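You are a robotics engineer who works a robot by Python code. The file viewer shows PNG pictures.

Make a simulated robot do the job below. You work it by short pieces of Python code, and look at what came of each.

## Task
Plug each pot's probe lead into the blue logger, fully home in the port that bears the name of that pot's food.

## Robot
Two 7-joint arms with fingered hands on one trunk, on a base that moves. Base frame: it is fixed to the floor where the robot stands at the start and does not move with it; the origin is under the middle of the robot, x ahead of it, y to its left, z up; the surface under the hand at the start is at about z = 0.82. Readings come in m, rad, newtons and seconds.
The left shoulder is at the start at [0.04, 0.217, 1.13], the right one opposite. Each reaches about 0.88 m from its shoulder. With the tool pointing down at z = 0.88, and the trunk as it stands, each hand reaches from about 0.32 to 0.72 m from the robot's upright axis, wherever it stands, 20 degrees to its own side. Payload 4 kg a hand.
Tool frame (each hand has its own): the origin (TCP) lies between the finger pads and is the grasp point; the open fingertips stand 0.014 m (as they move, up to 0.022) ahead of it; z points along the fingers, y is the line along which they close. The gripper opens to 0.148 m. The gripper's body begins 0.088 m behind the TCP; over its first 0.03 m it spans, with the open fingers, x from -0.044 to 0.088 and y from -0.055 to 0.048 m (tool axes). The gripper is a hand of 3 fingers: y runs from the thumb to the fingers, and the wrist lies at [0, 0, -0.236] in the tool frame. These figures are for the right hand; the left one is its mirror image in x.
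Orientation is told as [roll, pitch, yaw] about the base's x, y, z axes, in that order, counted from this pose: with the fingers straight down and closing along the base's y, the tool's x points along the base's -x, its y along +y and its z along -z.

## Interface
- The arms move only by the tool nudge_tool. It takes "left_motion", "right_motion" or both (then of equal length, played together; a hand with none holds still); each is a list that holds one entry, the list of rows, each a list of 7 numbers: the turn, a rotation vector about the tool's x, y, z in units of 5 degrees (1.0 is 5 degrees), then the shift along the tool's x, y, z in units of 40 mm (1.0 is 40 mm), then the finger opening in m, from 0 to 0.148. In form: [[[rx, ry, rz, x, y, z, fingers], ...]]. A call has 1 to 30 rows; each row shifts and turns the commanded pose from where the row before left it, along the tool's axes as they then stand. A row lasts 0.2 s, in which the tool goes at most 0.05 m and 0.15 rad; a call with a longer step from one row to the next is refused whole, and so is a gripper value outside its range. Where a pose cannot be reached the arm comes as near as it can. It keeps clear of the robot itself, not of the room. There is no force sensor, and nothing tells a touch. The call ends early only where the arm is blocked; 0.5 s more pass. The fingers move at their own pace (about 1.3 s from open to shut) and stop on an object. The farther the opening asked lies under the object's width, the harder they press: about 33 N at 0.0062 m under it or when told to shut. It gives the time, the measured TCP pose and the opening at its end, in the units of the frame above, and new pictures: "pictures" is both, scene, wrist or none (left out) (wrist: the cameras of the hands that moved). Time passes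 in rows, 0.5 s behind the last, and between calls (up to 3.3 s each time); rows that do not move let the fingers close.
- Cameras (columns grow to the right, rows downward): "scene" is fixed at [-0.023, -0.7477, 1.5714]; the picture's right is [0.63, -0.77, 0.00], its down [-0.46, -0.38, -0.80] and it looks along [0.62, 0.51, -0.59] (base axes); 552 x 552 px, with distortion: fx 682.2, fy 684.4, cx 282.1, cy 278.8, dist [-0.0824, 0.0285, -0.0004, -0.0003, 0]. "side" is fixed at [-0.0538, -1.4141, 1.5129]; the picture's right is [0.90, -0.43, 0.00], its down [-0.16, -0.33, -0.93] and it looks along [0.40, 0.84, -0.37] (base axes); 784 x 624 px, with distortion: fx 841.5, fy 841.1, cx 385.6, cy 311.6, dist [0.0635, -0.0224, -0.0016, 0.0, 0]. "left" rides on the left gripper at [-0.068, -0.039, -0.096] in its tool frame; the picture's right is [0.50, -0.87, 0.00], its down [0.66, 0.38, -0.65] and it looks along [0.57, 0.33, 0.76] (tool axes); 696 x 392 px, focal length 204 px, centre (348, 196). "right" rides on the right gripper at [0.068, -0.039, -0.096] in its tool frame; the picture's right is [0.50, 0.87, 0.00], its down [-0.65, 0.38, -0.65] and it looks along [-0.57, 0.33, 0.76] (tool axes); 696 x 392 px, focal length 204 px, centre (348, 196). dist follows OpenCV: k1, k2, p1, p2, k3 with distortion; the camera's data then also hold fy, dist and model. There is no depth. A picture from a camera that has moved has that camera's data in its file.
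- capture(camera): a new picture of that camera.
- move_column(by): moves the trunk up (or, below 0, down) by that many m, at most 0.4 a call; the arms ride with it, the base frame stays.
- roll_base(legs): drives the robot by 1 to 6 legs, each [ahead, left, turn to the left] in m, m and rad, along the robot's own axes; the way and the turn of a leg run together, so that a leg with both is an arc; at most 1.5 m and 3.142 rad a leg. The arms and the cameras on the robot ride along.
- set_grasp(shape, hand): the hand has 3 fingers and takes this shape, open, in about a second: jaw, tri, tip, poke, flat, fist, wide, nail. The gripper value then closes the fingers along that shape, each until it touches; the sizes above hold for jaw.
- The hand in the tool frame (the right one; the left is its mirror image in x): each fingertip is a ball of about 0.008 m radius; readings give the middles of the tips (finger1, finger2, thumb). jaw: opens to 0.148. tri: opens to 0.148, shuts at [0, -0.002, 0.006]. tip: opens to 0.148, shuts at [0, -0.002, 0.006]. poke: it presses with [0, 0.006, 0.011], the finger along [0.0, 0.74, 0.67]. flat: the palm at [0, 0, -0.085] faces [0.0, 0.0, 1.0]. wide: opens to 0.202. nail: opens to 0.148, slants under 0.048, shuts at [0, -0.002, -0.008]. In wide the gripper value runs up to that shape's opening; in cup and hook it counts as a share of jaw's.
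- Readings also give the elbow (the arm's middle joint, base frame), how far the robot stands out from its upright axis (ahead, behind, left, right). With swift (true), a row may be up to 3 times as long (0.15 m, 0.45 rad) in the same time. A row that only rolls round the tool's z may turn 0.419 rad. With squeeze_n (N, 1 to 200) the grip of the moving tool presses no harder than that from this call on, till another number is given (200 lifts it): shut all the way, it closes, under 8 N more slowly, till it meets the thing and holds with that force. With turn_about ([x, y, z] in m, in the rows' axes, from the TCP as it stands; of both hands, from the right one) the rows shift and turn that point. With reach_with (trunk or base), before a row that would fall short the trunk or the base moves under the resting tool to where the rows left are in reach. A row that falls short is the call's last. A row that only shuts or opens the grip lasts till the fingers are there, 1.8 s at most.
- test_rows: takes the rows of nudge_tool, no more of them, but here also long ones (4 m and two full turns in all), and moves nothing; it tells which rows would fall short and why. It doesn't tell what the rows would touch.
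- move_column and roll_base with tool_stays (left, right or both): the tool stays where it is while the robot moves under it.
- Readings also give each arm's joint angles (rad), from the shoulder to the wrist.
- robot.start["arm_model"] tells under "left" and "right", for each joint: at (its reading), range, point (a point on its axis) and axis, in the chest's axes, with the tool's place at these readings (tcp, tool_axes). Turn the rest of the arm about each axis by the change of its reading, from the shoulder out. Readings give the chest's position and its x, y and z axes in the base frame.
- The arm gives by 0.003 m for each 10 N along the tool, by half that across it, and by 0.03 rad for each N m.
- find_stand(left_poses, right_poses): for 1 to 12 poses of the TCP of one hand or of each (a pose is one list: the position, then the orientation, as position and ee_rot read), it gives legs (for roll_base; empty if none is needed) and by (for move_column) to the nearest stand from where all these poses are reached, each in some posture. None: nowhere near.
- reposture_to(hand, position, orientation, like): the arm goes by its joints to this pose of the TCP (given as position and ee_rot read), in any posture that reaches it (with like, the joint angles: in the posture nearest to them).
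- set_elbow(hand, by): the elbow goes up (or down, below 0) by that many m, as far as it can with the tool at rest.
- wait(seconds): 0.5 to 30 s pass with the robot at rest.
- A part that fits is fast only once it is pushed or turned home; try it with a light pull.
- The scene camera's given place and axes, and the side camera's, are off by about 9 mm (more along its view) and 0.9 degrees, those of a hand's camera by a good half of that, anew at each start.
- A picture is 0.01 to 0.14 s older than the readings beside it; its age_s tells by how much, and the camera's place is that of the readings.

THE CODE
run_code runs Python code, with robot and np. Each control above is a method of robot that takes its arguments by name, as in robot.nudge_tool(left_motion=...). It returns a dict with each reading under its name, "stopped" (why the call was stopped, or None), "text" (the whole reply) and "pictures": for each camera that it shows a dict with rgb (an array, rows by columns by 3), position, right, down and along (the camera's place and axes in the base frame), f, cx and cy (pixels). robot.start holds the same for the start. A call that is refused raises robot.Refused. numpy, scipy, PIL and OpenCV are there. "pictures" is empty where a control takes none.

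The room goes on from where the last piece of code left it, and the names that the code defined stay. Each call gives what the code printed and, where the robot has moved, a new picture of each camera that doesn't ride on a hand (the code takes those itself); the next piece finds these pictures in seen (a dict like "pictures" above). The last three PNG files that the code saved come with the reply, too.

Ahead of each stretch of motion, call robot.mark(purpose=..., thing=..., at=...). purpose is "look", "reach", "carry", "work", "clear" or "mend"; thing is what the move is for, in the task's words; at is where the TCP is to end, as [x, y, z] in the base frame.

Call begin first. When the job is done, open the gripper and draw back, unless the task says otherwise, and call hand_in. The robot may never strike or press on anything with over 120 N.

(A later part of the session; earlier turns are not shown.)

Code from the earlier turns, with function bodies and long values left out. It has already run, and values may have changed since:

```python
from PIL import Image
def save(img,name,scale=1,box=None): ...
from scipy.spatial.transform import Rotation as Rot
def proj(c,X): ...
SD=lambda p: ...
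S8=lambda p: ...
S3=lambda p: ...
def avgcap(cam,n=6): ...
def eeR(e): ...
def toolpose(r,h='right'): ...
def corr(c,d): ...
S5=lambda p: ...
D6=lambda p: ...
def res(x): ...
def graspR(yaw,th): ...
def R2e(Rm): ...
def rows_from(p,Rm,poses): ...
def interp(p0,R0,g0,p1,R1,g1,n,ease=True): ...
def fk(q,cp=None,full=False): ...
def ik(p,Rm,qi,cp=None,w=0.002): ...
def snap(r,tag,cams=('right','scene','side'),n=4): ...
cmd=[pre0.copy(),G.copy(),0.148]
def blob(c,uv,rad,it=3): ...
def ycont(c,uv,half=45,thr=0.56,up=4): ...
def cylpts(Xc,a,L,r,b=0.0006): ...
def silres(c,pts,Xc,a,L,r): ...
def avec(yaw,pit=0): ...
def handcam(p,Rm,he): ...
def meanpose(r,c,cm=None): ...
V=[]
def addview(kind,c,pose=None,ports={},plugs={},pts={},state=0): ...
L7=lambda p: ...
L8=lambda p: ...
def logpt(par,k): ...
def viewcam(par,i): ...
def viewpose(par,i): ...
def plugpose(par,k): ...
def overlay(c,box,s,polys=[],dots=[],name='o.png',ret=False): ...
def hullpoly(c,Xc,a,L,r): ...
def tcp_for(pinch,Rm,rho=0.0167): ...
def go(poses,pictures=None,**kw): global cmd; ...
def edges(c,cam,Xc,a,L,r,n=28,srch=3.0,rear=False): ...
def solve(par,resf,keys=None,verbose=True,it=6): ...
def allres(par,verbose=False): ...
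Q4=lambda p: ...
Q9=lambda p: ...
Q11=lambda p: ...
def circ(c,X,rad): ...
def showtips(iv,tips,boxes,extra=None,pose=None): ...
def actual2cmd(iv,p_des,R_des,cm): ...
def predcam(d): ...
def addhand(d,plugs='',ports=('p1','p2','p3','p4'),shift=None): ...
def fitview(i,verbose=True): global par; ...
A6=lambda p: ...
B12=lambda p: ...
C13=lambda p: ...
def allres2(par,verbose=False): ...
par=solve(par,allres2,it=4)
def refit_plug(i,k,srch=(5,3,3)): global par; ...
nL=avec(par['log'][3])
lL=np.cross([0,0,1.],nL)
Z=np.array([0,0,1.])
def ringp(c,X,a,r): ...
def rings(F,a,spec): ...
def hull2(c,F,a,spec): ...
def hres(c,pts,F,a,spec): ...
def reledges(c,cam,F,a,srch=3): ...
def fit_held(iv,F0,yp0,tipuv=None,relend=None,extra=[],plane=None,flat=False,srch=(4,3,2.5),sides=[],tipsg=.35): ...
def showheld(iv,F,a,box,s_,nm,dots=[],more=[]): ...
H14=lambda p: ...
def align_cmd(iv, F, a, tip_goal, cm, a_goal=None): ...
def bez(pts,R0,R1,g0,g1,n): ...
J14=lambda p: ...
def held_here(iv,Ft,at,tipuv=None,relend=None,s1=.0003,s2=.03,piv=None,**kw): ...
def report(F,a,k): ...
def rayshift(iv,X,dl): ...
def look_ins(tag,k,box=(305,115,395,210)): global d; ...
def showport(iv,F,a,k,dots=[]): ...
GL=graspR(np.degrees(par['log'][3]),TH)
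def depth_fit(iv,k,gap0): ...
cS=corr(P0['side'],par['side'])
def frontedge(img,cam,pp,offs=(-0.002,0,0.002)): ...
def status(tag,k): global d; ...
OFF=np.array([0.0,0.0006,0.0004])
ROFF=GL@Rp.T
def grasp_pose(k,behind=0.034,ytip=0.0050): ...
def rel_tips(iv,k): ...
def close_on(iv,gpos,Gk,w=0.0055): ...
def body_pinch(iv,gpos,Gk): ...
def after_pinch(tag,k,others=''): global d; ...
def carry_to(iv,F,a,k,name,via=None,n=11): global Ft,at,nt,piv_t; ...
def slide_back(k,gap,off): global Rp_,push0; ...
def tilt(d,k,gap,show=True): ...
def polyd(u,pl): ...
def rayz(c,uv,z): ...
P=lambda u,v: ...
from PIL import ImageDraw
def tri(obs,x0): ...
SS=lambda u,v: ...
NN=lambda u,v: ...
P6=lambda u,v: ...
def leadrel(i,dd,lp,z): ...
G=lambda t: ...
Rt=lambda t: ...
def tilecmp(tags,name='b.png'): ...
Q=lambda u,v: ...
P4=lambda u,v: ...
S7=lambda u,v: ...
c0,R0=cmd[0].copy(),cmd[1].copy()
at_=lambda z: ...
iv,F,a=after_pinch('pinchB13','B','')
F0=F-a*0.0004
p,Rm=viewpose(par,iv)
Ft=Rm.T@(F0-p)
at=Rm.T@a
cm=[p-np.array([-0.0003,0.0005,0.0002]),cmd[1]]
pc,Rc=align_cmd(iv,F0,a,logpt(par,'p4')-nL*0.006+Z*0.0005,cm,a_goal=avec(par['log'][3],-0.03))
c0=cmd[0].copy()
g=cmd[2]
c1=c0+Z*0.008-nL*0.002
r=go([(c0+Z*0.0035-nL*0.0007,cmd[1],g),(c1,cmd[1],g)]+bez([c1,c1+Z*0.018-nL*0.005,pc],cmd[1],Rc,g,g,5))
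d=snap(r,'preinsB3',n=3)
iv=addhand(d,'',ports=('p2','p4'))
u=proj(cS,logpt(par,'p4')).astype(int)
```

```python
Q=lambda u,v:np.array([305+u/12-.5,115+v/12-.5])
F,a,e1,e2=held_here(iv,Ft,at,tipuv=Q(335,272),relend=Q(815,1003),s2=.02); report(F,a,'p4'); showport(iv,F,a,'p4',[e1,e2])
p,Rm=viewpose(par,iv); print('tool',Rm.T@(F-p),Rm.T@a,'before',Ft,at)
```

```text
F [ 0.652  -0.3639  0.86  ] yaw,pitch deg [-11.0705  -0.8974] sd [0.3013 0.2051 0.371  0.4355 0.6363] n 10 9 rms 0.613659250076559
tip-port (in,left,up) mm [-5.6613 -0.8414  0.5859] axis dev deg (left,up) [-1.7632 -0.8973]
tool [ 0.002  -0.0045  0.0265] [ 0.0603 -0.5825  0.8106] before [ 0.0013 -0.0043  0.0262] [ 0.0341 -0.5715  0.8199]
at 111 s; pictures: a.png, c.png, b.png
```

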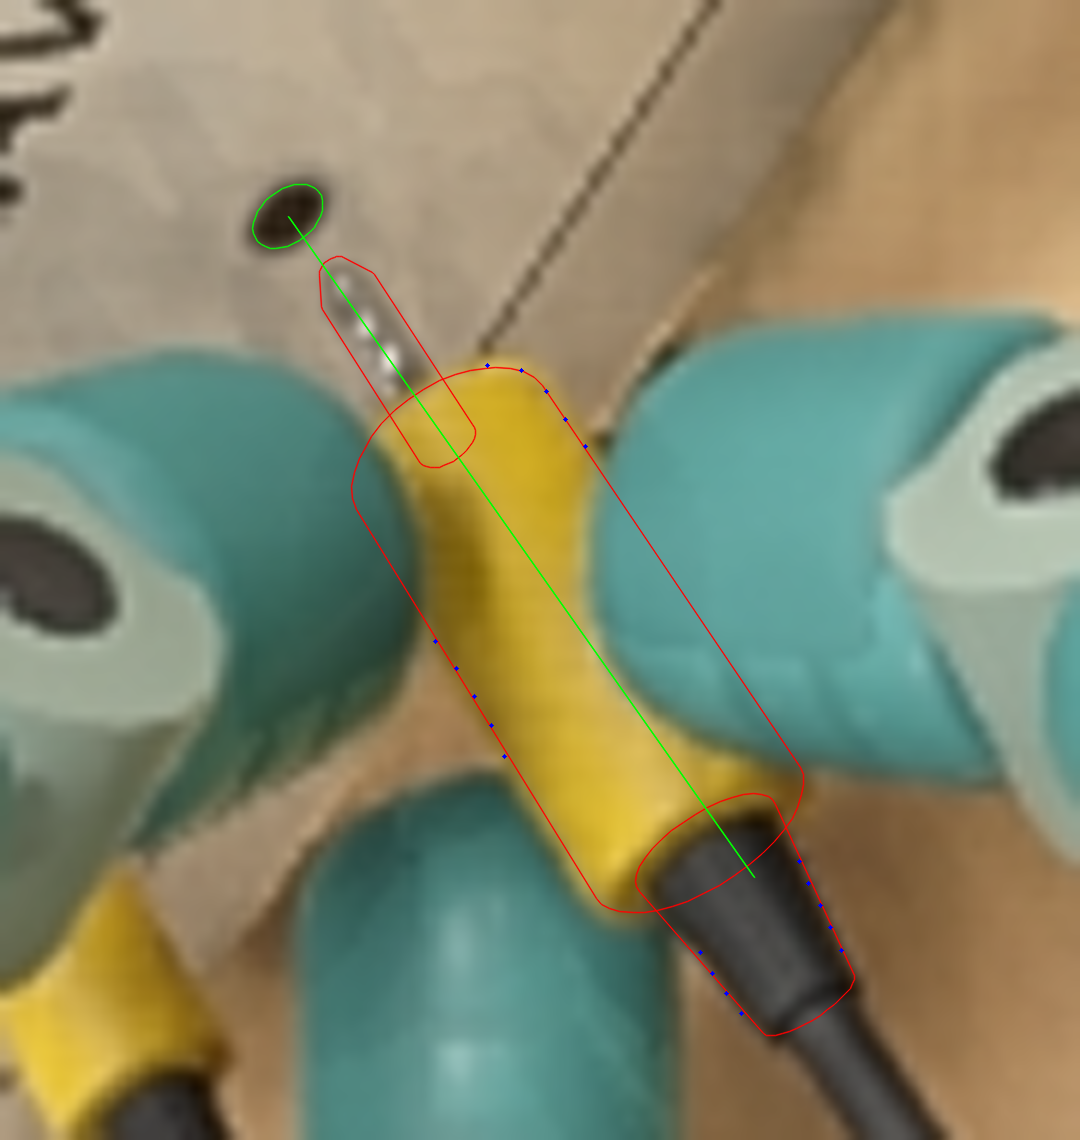

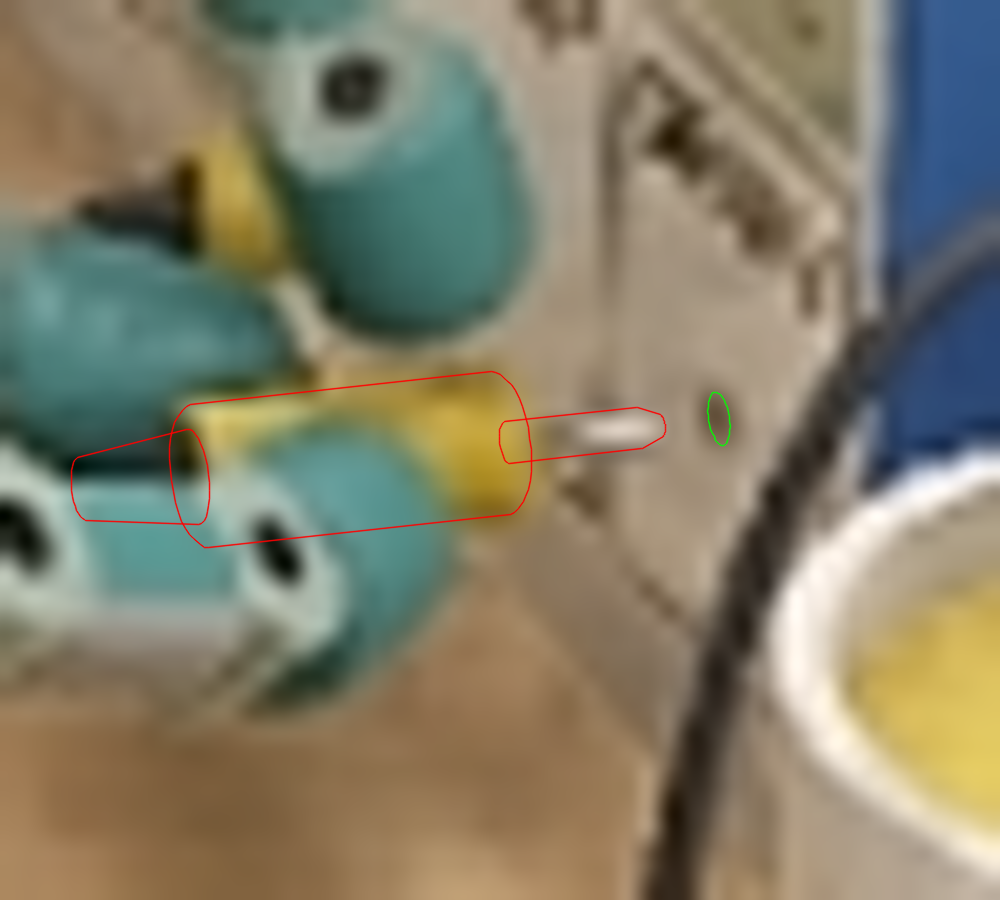

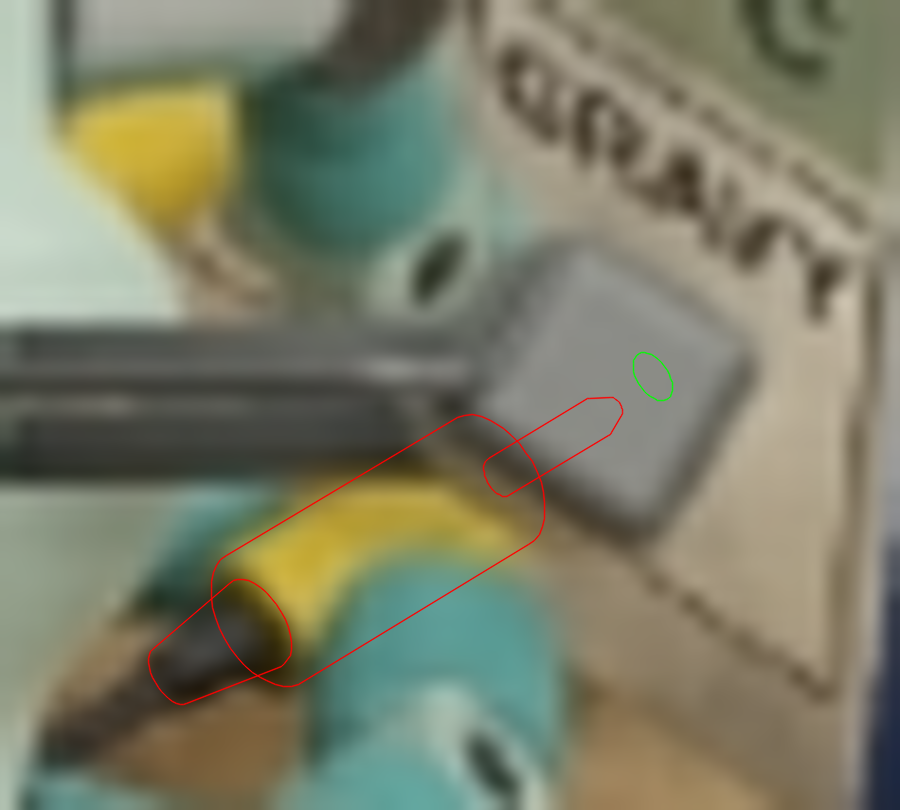

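```python
pp=logpt(par,'p4')
ins0,Rc=align_cmd(iv,rayshift(iv,F,0.0005),a,pp,cmd); g=cmd[2]
robot.mark(purpose='work',thing='gravy probe lead plug',at=(ins0+nL*0.0095+OFF).tolist())
r=go([(ins0+nL*s,Rc,g) for s in (-0.0042,-0.0022,-0.0004,0.0016,0.0038,0.006,0.008,0.0095)])
status('ins1B','p4')
```

```text
t 112.7 stopped None cmd [ 0.6432 -0.3626  0.8713] meas-cmd mm [-2.3 -0.2 -0.6] rot [ 0.0068  0.0025 -0.0028] w 0.012
  tips [[0.0126, 0.0078, 0.0058], [-0.0124, 0.0079, 0.0064], [-0.0002, -0.0138, 0.0064]] q [1.222, 1.052, -1.478, 1.843, 0.742, -1.096, -1.564] chest z 1.1295
side [-9.3 -9.1 -8.8] scene [-14.  -12.8 -11.1] meas-cmd [-3.2054  0.5283  0.0408]
at 113 s; pictures: scene, side, b.png, a.png
```

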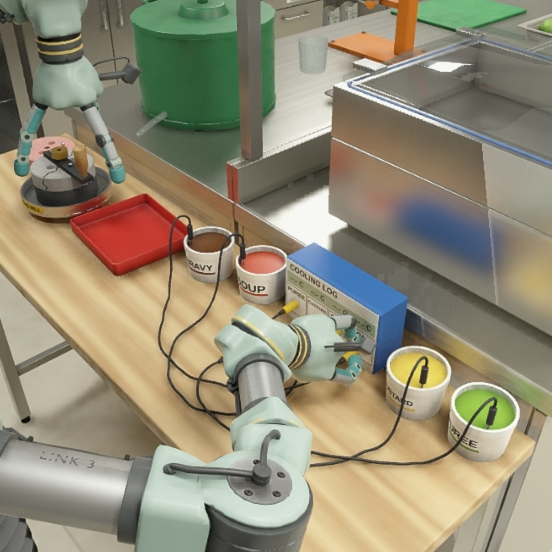

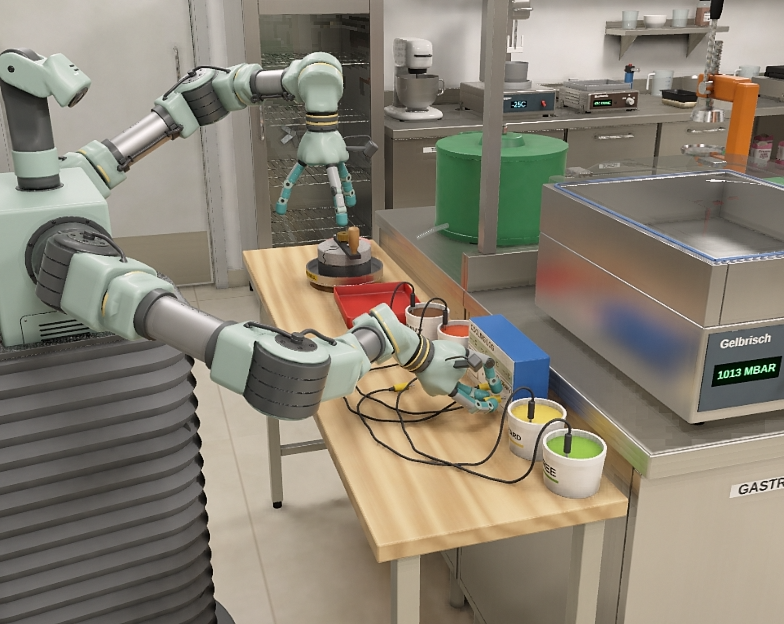

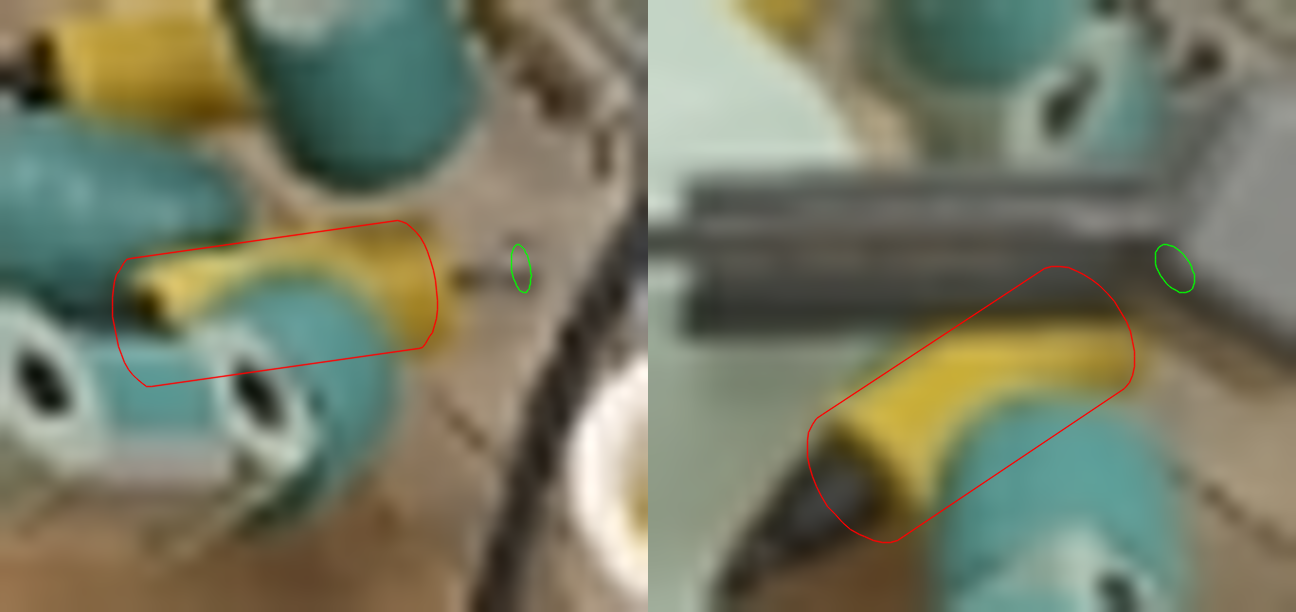

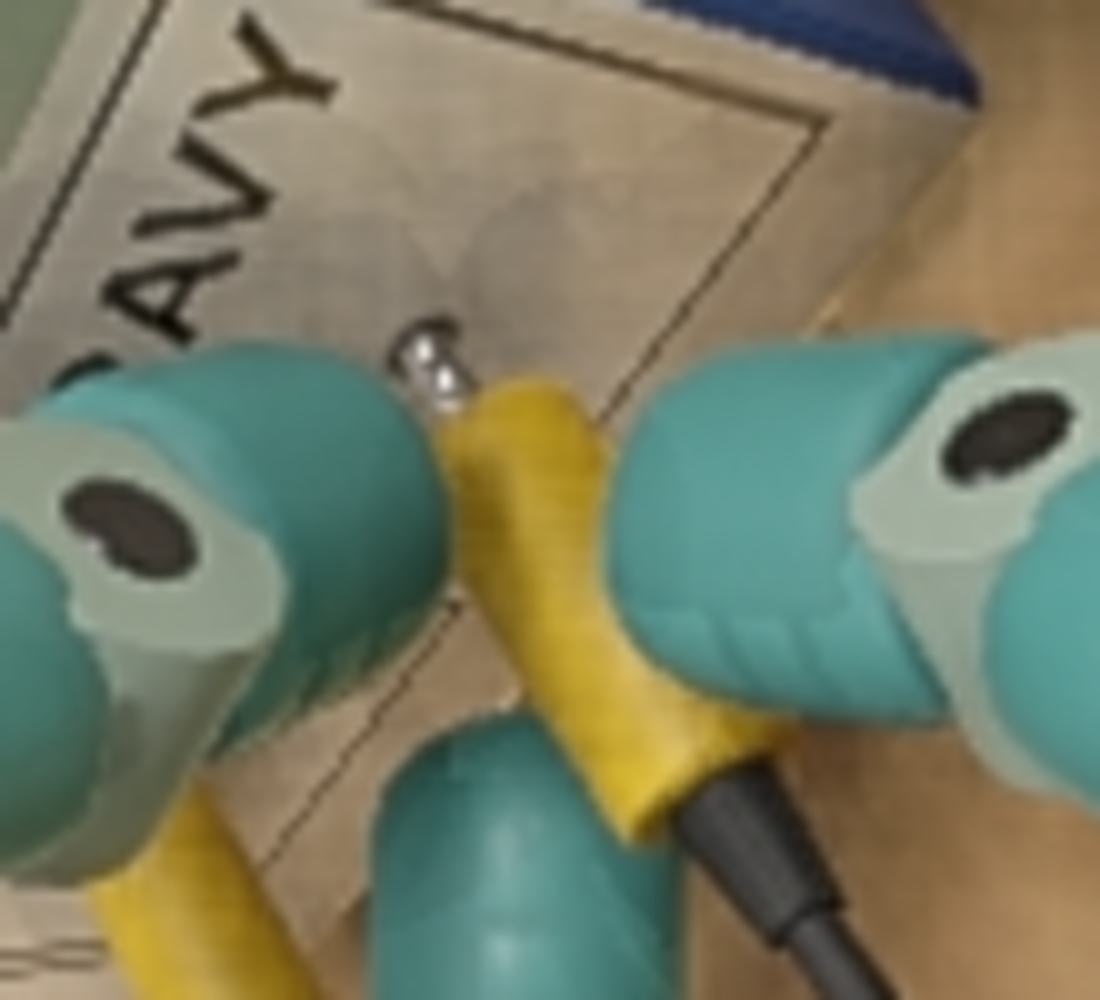

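```python
iv=addhand(d,'',ports=('p2',))
Q=lambda u,v:np.array([295+u/10-.5,110+v/10-.5])
F,a,e1,e2=held_here(iv,Ft,at,relend=Q(800,912),s2=.02); report(F,a,'p4'); showport(iv,F,a,'p4',[e1,e2])
p,Rm=viewpose(par,iv); print('tool',Rm.T@(F-p),Rm.T@a); print('pose-cmd',(p-cmd[0])@np.c_[nL,lL,Z]*1e3)
s_=((pp-F)@nL)/(a@nL); print('axis at face',(F+a*s_-pp)@np.c_[nL,lL,Z]*1e3,'gap',s_)
dd=G('ins1D'); print('D:',frontedge(dd['side']['rgb'],cS,logpt(par,'p3')),(meanpose(dd['r'],dd['right'])[0]-dd['cmd'][0])@np.c_[nL,lL,Z]*1e3)
```

```text
rms 0.2814451939425782 8
v107 [-0.0007  0.0004 -0.0001 -0.      0.0001  0.0003] +- [0.0006 0.0007 0.0005 0.002  0.002  0.002 ]
F [ 0.6623 -0.3652  0.8587] yaw,pitch deg [-8.4366 -0.5589] sd [0.2847 0.3044 0.5355 0.7212 1.185 ] n 9 9 rms 0.40993319864604116
tip-port (in,left,up) mm [ 4.6641  0.1485 -0.6706] axis dev deg (left,up) [ 0.8701 -0.5589]
tool [ 0.0016 -0.0029  0.0252] [ 0.0478 -0.5804  0.8129]
pose-cmd [-2.8548  0.6203 -0.0927]
axis at face [-0.      0.0777 -0.6251] gap 0.009135136696218793
D: [-6.9 -6.6 -6.4] [-3.094  -0.9715  0.7621]
at 113 s; pictures: a.png, c.png, b.png
```

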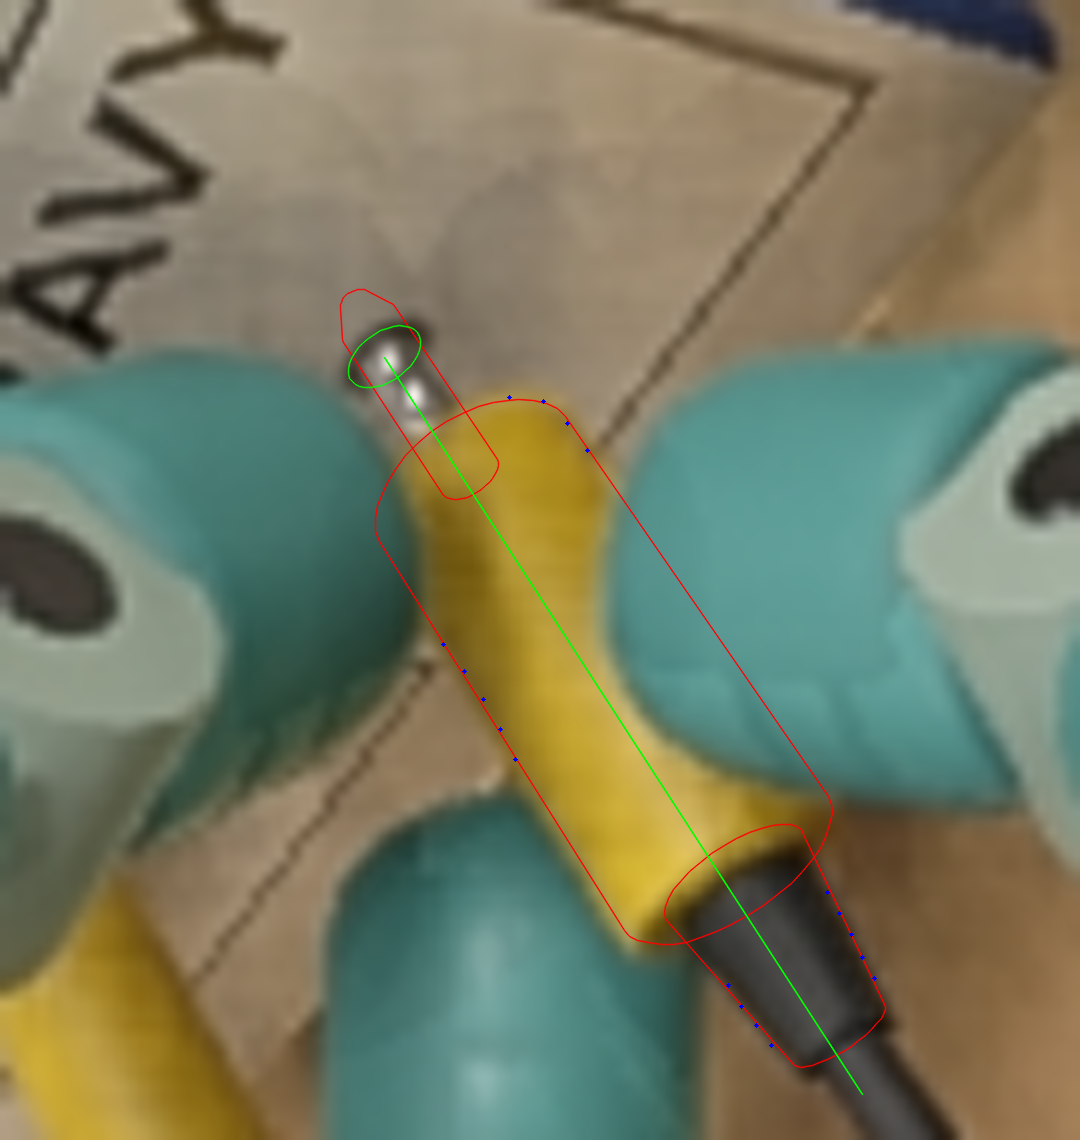

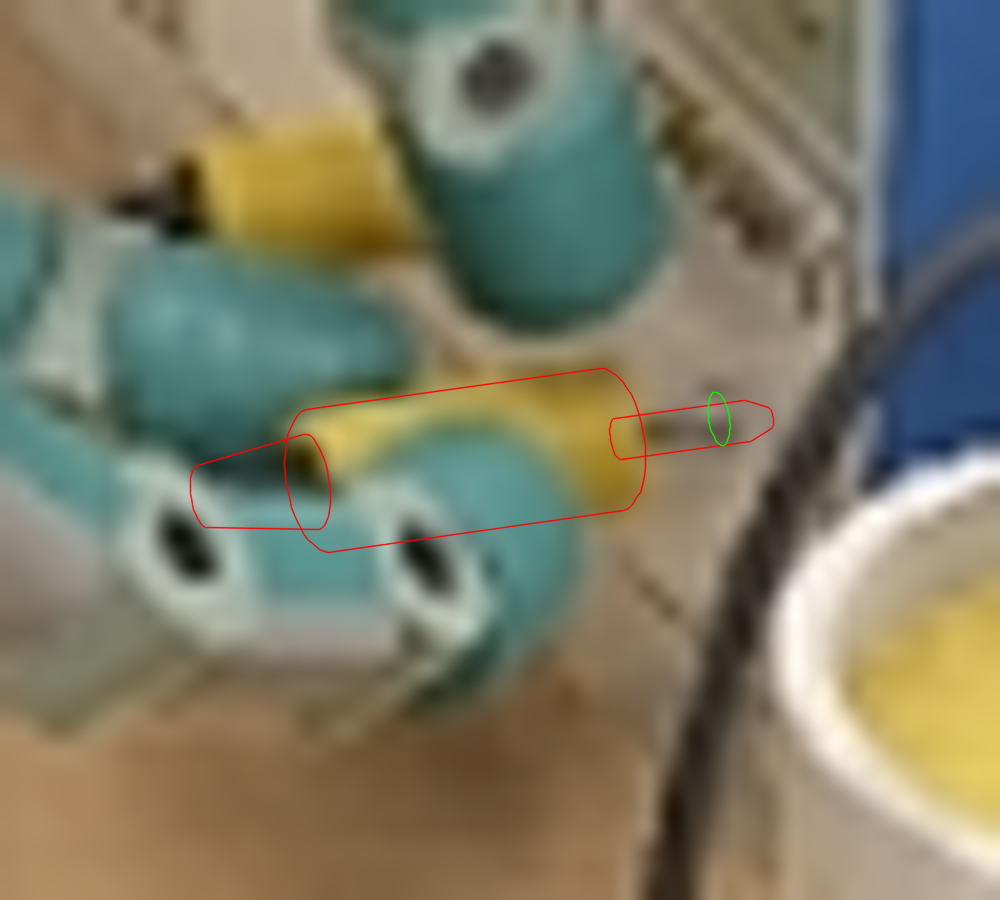

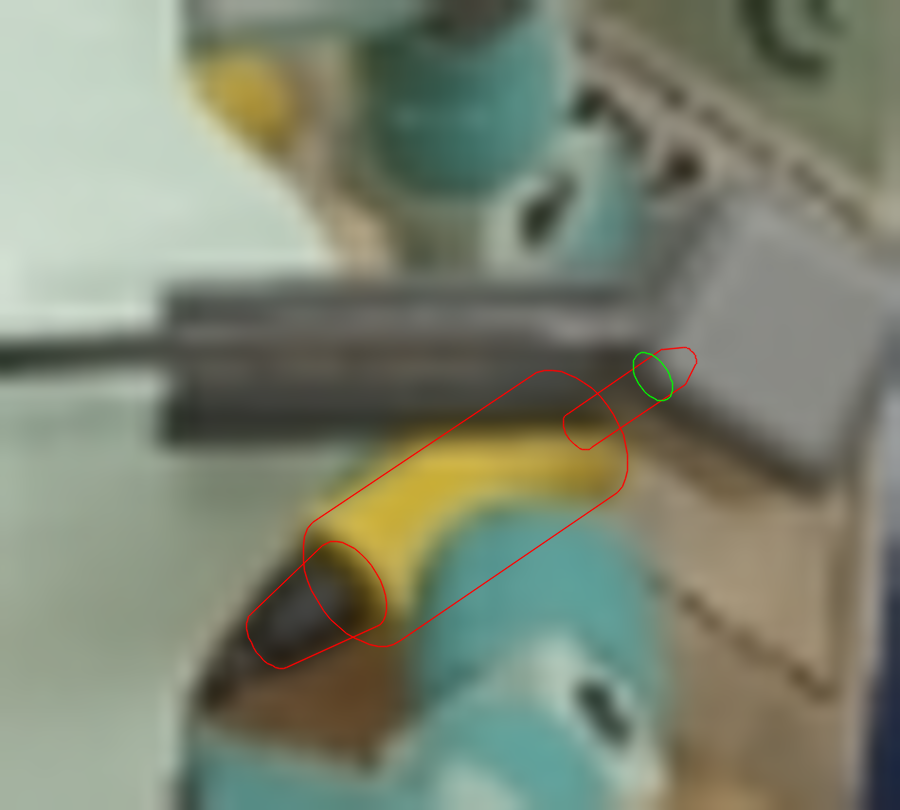

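```python
r=go([(ins0+nL*s+Z*0.0003,Rc,g) for s in (0.011,0.0125)])
status('ins2B','p4'); tilt(d,'p4',0.007)
```

```text
t 113.5 stopped None cmd [ 0.6462 -0.363   0.8716] meas-cmd mm [-3.3  0.9 -1.1] rot [ 0.0048  0.0027 -0.0008] w 0.0108
  tips [[0.012, 0.0067, 0.006], [-0.0119, 0.0075, 0.0059], [-0.0002, -0.0138, 0.0064]] q [1.227, 1.047, -1.478, 1.829, 0.747, -1.087, -1.576] chest z 1.1309
side [-5.6 -5.4 -4.8] scene [-12.5  -9.5  -6.5] meas-cmd [-3.7911  0.3532  0.4003]
rms 0.35198633363382165 8
v110 [ 0.0009 -0.0003  0.0003  0.0001 -0.0001 -0.0003] +- [0.0006 0.0008 0.0005 0.002  0.002  0.002 ]
gap 6.23 rear left deg -3.21 rear up deg 2.39 [-0.1696 -0.2951] 3 9 [2.9969 3.5245]
tips [[-26.6, -12.2, 4.1], [-28.7, 11.6, 3.7], [-15.0, 0.7, 20.5]] pose-cmd [-2.8998  0.1828  0.7482]
at 114 s; pictures: scene, side, b.png, a.png
```

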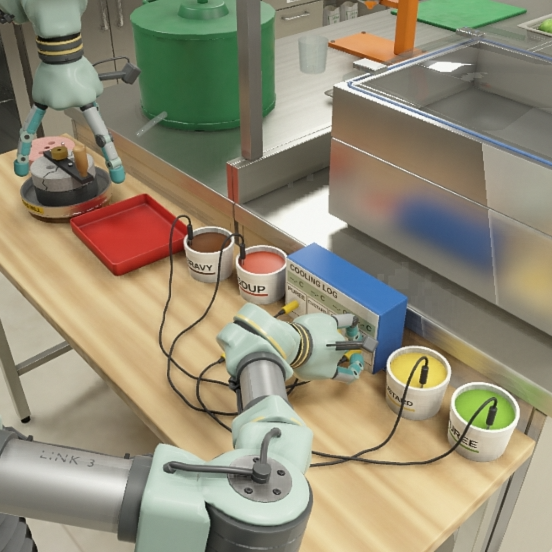

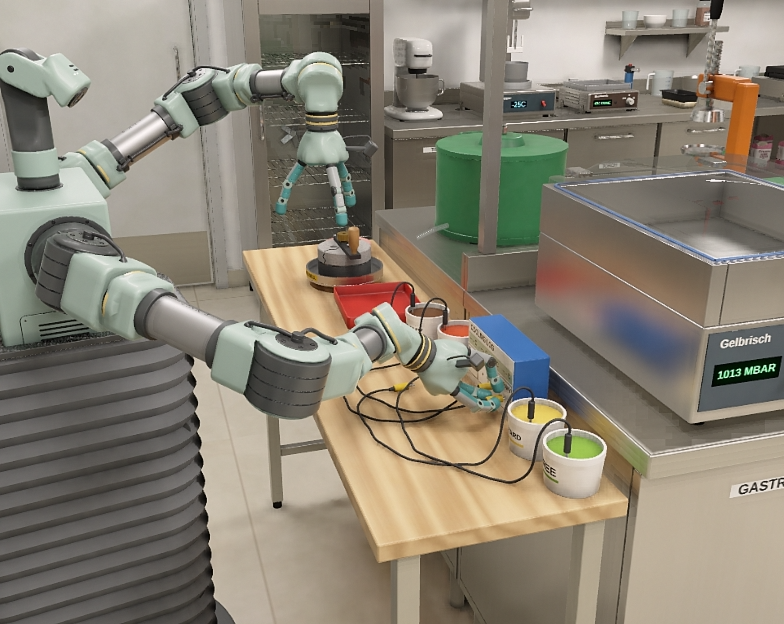

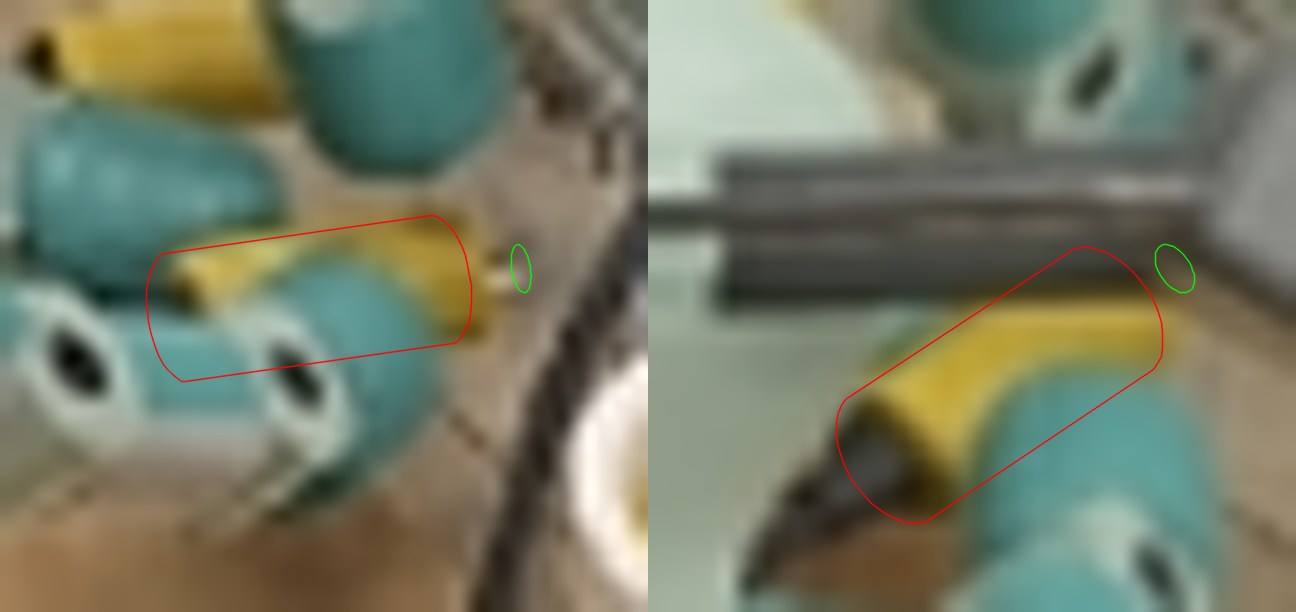

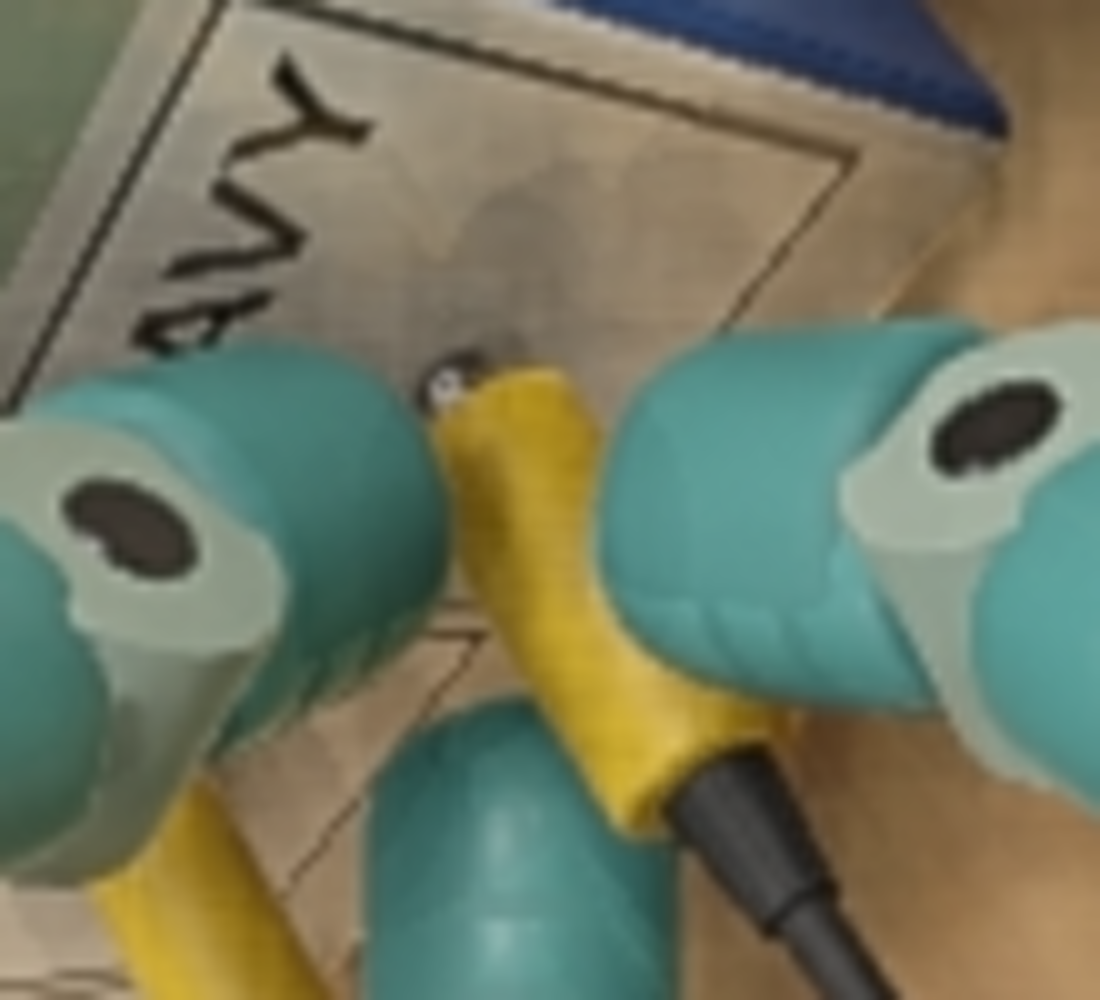

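```python
robot.mark(purpose='work',thing='gravy probe lead plug',at=(ins0+nL*0.018+OFF).tolist())
r=go([(ins0+nL*s+Z*0.0003,Rc,g) for s in (0.0143,0.0161,0.0178)])
status('ins3B','p4'); tilt(d,'p4',0.002)
```

```text
t 114.7 stopped None cmd [ 0.6514 -0.3639  0.8716] meas-cmd mm [-1.5 -0.1  0.9] rot [-0.0005 -0.0008  0.0022] w 0.0113
  tips [[0.01, 0.0052, 0.0052], [-0.0103, 0.0056, 0.0049], [-0.0002, -0.0138, 0.0064]] q [1.23, 1.037, -1.478, 1.808, 0.747, -1.079, -1.59] chest z 1.1309
side [nan nan nan] scene [-4.8  3.4  nan] meas-cmd [-2.3036  0.2403  1.8913]
rms 0.20362558852795448 8
v111 [ 0.0001 -0.0003 -0.0004 -0.0002  0.0001 -0.0001] +- [0.0005 0.0008 0.0005 0.002  0.002  0.002 ]
Traceback (most recent call last):
  File "code101", line 3, in <module>
    status('ins3B','p4'); tilt(d,'p4',0.002)
                          ~~~~^^^^^^^^^^^^^^
  File "code53", line 10, in tilt
    s=least_squares(f,[gap,0,0,0,0],loss='soft_l1',x_scale=[1e-3,.02,.02,1,1]); x=s.x
  File "code53", line 9, in f
    F,a=pose(x); return np.r_[silres(cS,es,F-a*PL/2,a,PL,PR)/.25,silres(c,eh-x[3:5],F-a*PL/2,a,PL,PR)/.3,x[3:5]/.4,x[1:3]/.1]
                              ~~~~~~^^^^^^^^^^^^^^^^^^^^^^^^
  File "code11", line 32, in silres
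    h=ConvexHull(proj(c,cylpts(Xc,a,L,r))); return (pts@h.equations[:,:2].T+h.equations[:,2]).max(1)
                                                    ~~~^~~~~~~~~~~~~~~~~~~~
ValueError: matmul: Input operand 1 has a mismatch in its core dimension 0, with gufunc signature (n?,k),(k,m?)->(n?,m?) (size 2 is different from 0)
at 115 s; pictures: scene, side, b.png, a.png
```

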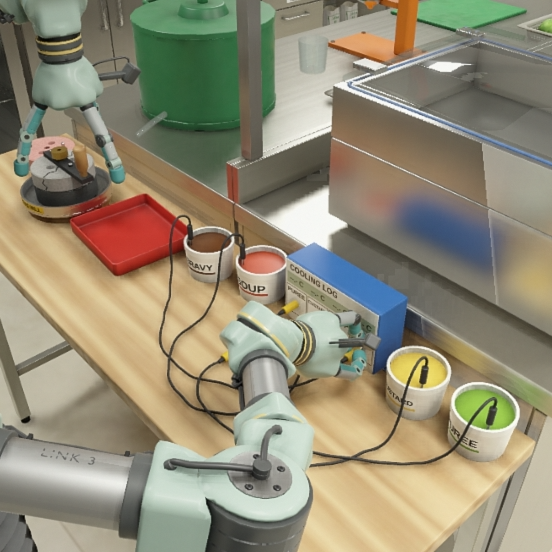

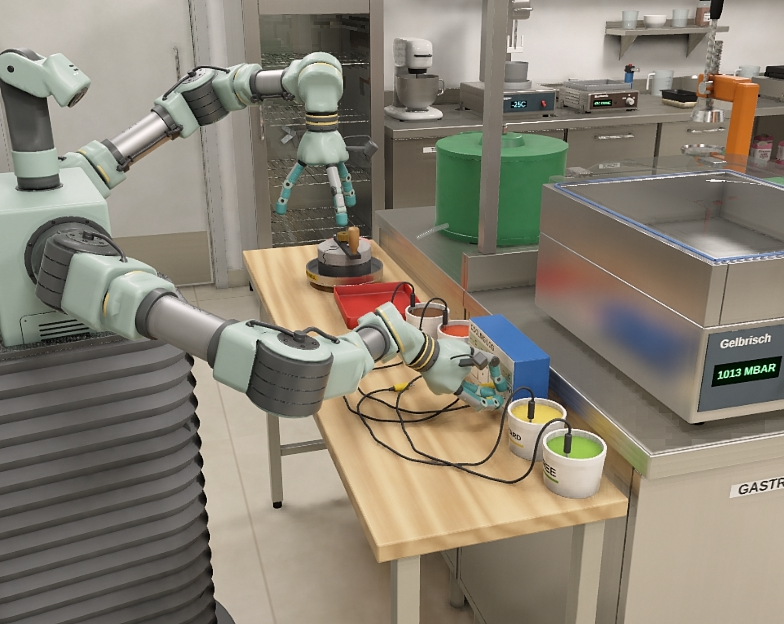

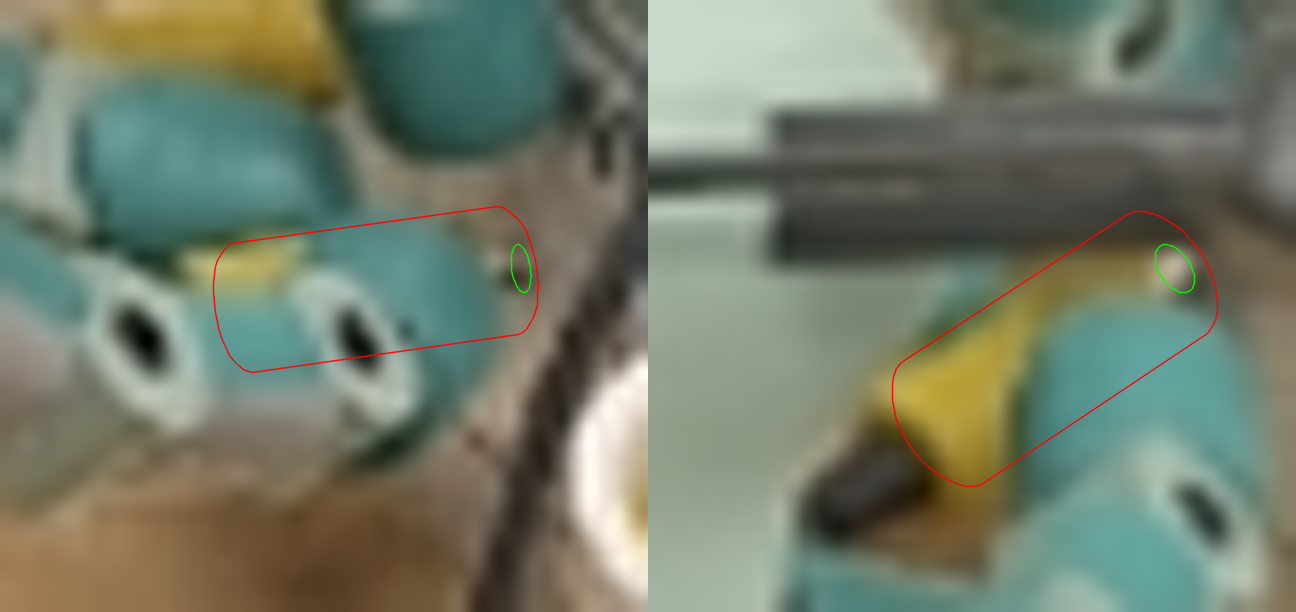

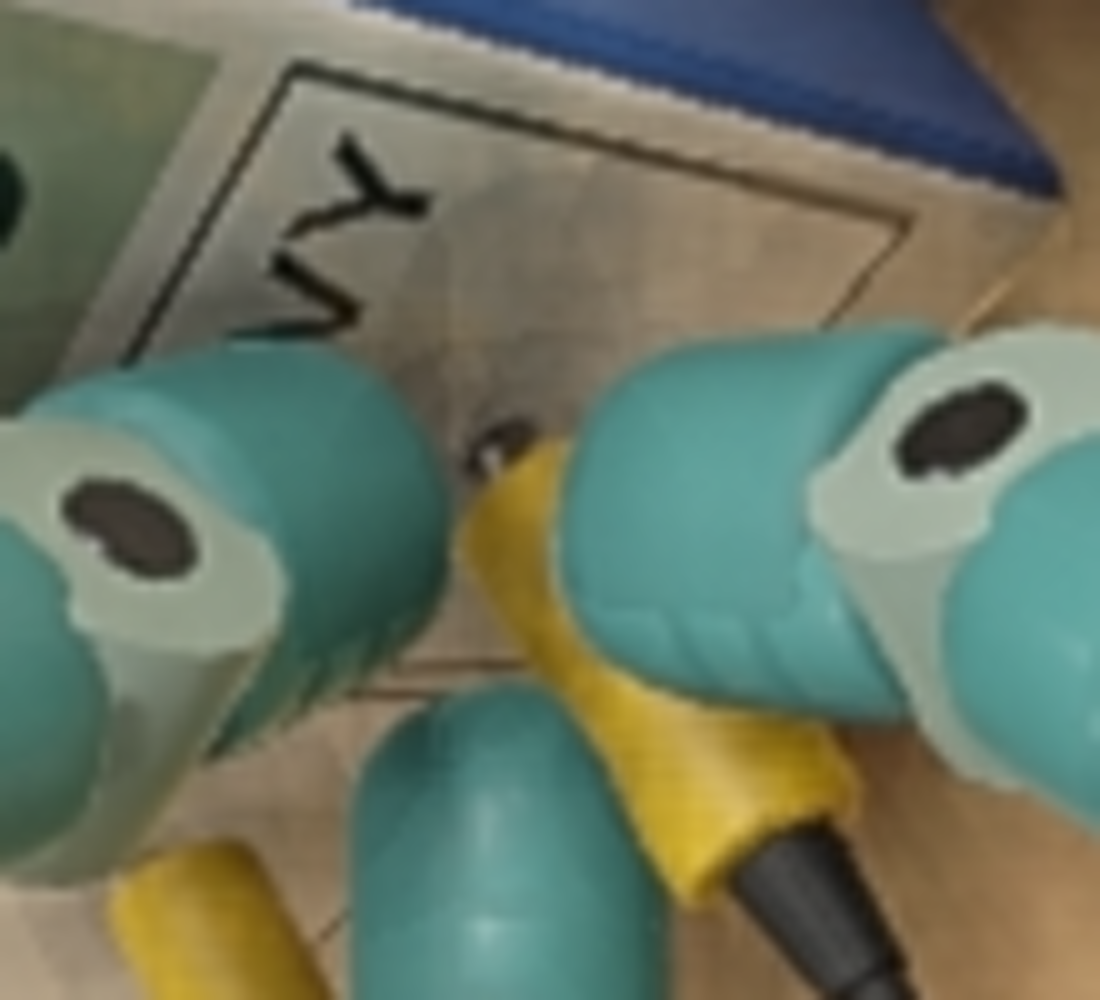

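```python
BL=np.c_[nL,lL,Z]
for tag,k in [('backC','p1'),('push1C','p1'),('reseatC','p1'),('push2C','p1'),('sweep1C','p1'),('pullC','p1'),('sleeveD','p3'),('sleeveD2','p3'),('push1D','p3'),('push2D','p3'),('pullD','p3'),('ins2B','p4'),('ins3B','p4')]:
    dd=G(tag); p,Rm=meanpose(dd['r'],dd['right'])[:2]; q=logpt(par,k); T=p+np.array(dd['r']['right_fingertips'])@Rm.T
    print(tag,'cmd-port',np.round((dd['cmd'][0]-q)@BL*1e3,1),'defl',np.round((p-dd['cmd'][0])@BL*1e3,1),'tips',np.round((T-q)@BL*1e3,1).tolist(),'gap',frontedge(dd['side']['rgb'],cS,q))
print(np.degrees(Rot.from_matrix((ROFF.T@GL)@cmd[1].T).as_rotvec()))
tiles=[]
for tag in ['reseatC','push2C','sweep1C','sleeveD2','push1D','push2D']:
    dd=G(tag); im=Image.fromarray(np.clip(dd['right']['rgb'],0,255).astype(np.uint8)).crop((305,115,395,205)).resize((540,540),Image.BICUBIC); ImageDraw.Draw(im).text((4,4),tag,fill=(255,0,0)); tiles.append(np.array(im))
Image.fromarray(np.vstack([np.hstack(tiles[:3]),np.hstack(tiles[3:])])).save('a.png')
```

```text
backC cmd-port [-41.8   0.8   9. ] defl [-0.1  0.4  0.8] tips [[-43.9, -14.6, -1.9], [-41.6, 17.1, -1.4], [-26.6, 0.8, 21.7]] gap [-6.9 -6.9 -6.8]
push1C cmd-port [-30.5   0.1   8.7] defl [-6.2  1.1  2.3] tips [[-38.3, -7.2, 1.1], [-35.2, 13.5, 1.1], [-24.7, 1.4, 17.2]] gap [-6.4 -6.3 -6.2]
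reseatC cmd-port [-40.5  -0.9   8.7] defl [-1.5  0.4  1.2] tips [[-39.9, -9.8, 3.0], [-40.2, 9.2, 0.2], [-31.2, 0.1, 14.7]] gap [-6.  -5.9 -5.8]
push2C cmd-port [-25.   -0.2   8.2] defl [-11.9   1.5   2.1] tips [[-36.7, -9.0, -0.3], [-36.2, 10.9, 0.6], [-26.1, 1.9, 14.9]] gap [-6.4 -6.2 -6. ]
sweep1C cmd-port [-26.   -0.2  11.7] defl [-9.3 -0.2  0.5] tips [[-31.7, -10.6, 5.4], [-32.2, 10.1, 5.9], [-24.5, 0.2, 16.8]] gap [-0.  -0.1 -0.2]
pullC cmd-port [-37.5  -0.2   8.7] defl [-0.1 -0.5  1.1] tips [[-34.5, -10.1, 4.2], [-34.2, 7.9, 4.8], [-26.5, -0.6, 15.8]] gap [-0.1 -0.1 -0.3]
sleeveD cmd-port [-43.5   0.5   8.2] defl [ 0.2 -0.6  1.2] tips [[-42.8, -8.7, 6.2], [-43.1, 6.2, 5.4], [-40.0, -0.0, 13.9]] gap [-6.4 -6.6 -6.5]
sleeveD2 cmd-port [-43.5   0.5   8.2] defl [ 0.  -0.5  1.6] tips [[-42.7, -7.7, 4.3], [-43.6, 7.7, 4.5], [-36.0, 0.4, 13.7]] gap [-7.1 -7.  -6.8]
push1D cmd-port [-28.5   0.5  11.2] defl [-9.2  0.3 -0.4] tips [[-38.0, -8.8, 2.4], [-37.3, 9.8, 2.5], [-31.7, 0.6, 14.2]] gap [-6.6 -6.6 -6.4]
push2D cmd-port [-28.    0.5  14.2] defl [-6.   0.3 -1.8] tips [[-34.3, -8.9, 4.1], [-33.5, 9.7, 4.1], [-28.0, 0.6, 15.9]] gap [ 0.1 -0.1 -0.3]
pullD cmd-port [-38.3   0.5   8.7] defl [-0.3  0.8  1.1] tips [[-36.5, -8.1, 4.7], [-36.5, 9.0, 5.6], [-30.0, 0.9, 14.3]] gap [-0.3 -0.4 -0.7]
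ins2B cmd-port [-25.4  -0.5  12.4] defl [-3.8  0.4  0.4] tips [[-27.5, -12.0, 3.7], [-29.6, 11.8, 3.3], [-15.9, 0.8, 20.2]] gap [-5.6 -5.4 -4.8]
ins3B cmd-port [-20.1  -0.5  12.4] defl [-2.3  0.2  1.9] tips [[-20.5, -10.2, 7.0], [-22.4, 10.0, 6.9], [-9.1, 0.8, 21.7]] gap [nan nan nan]
[-0.261  -0.9091 -3.6826]
at 115 s; pictures: a.png
```

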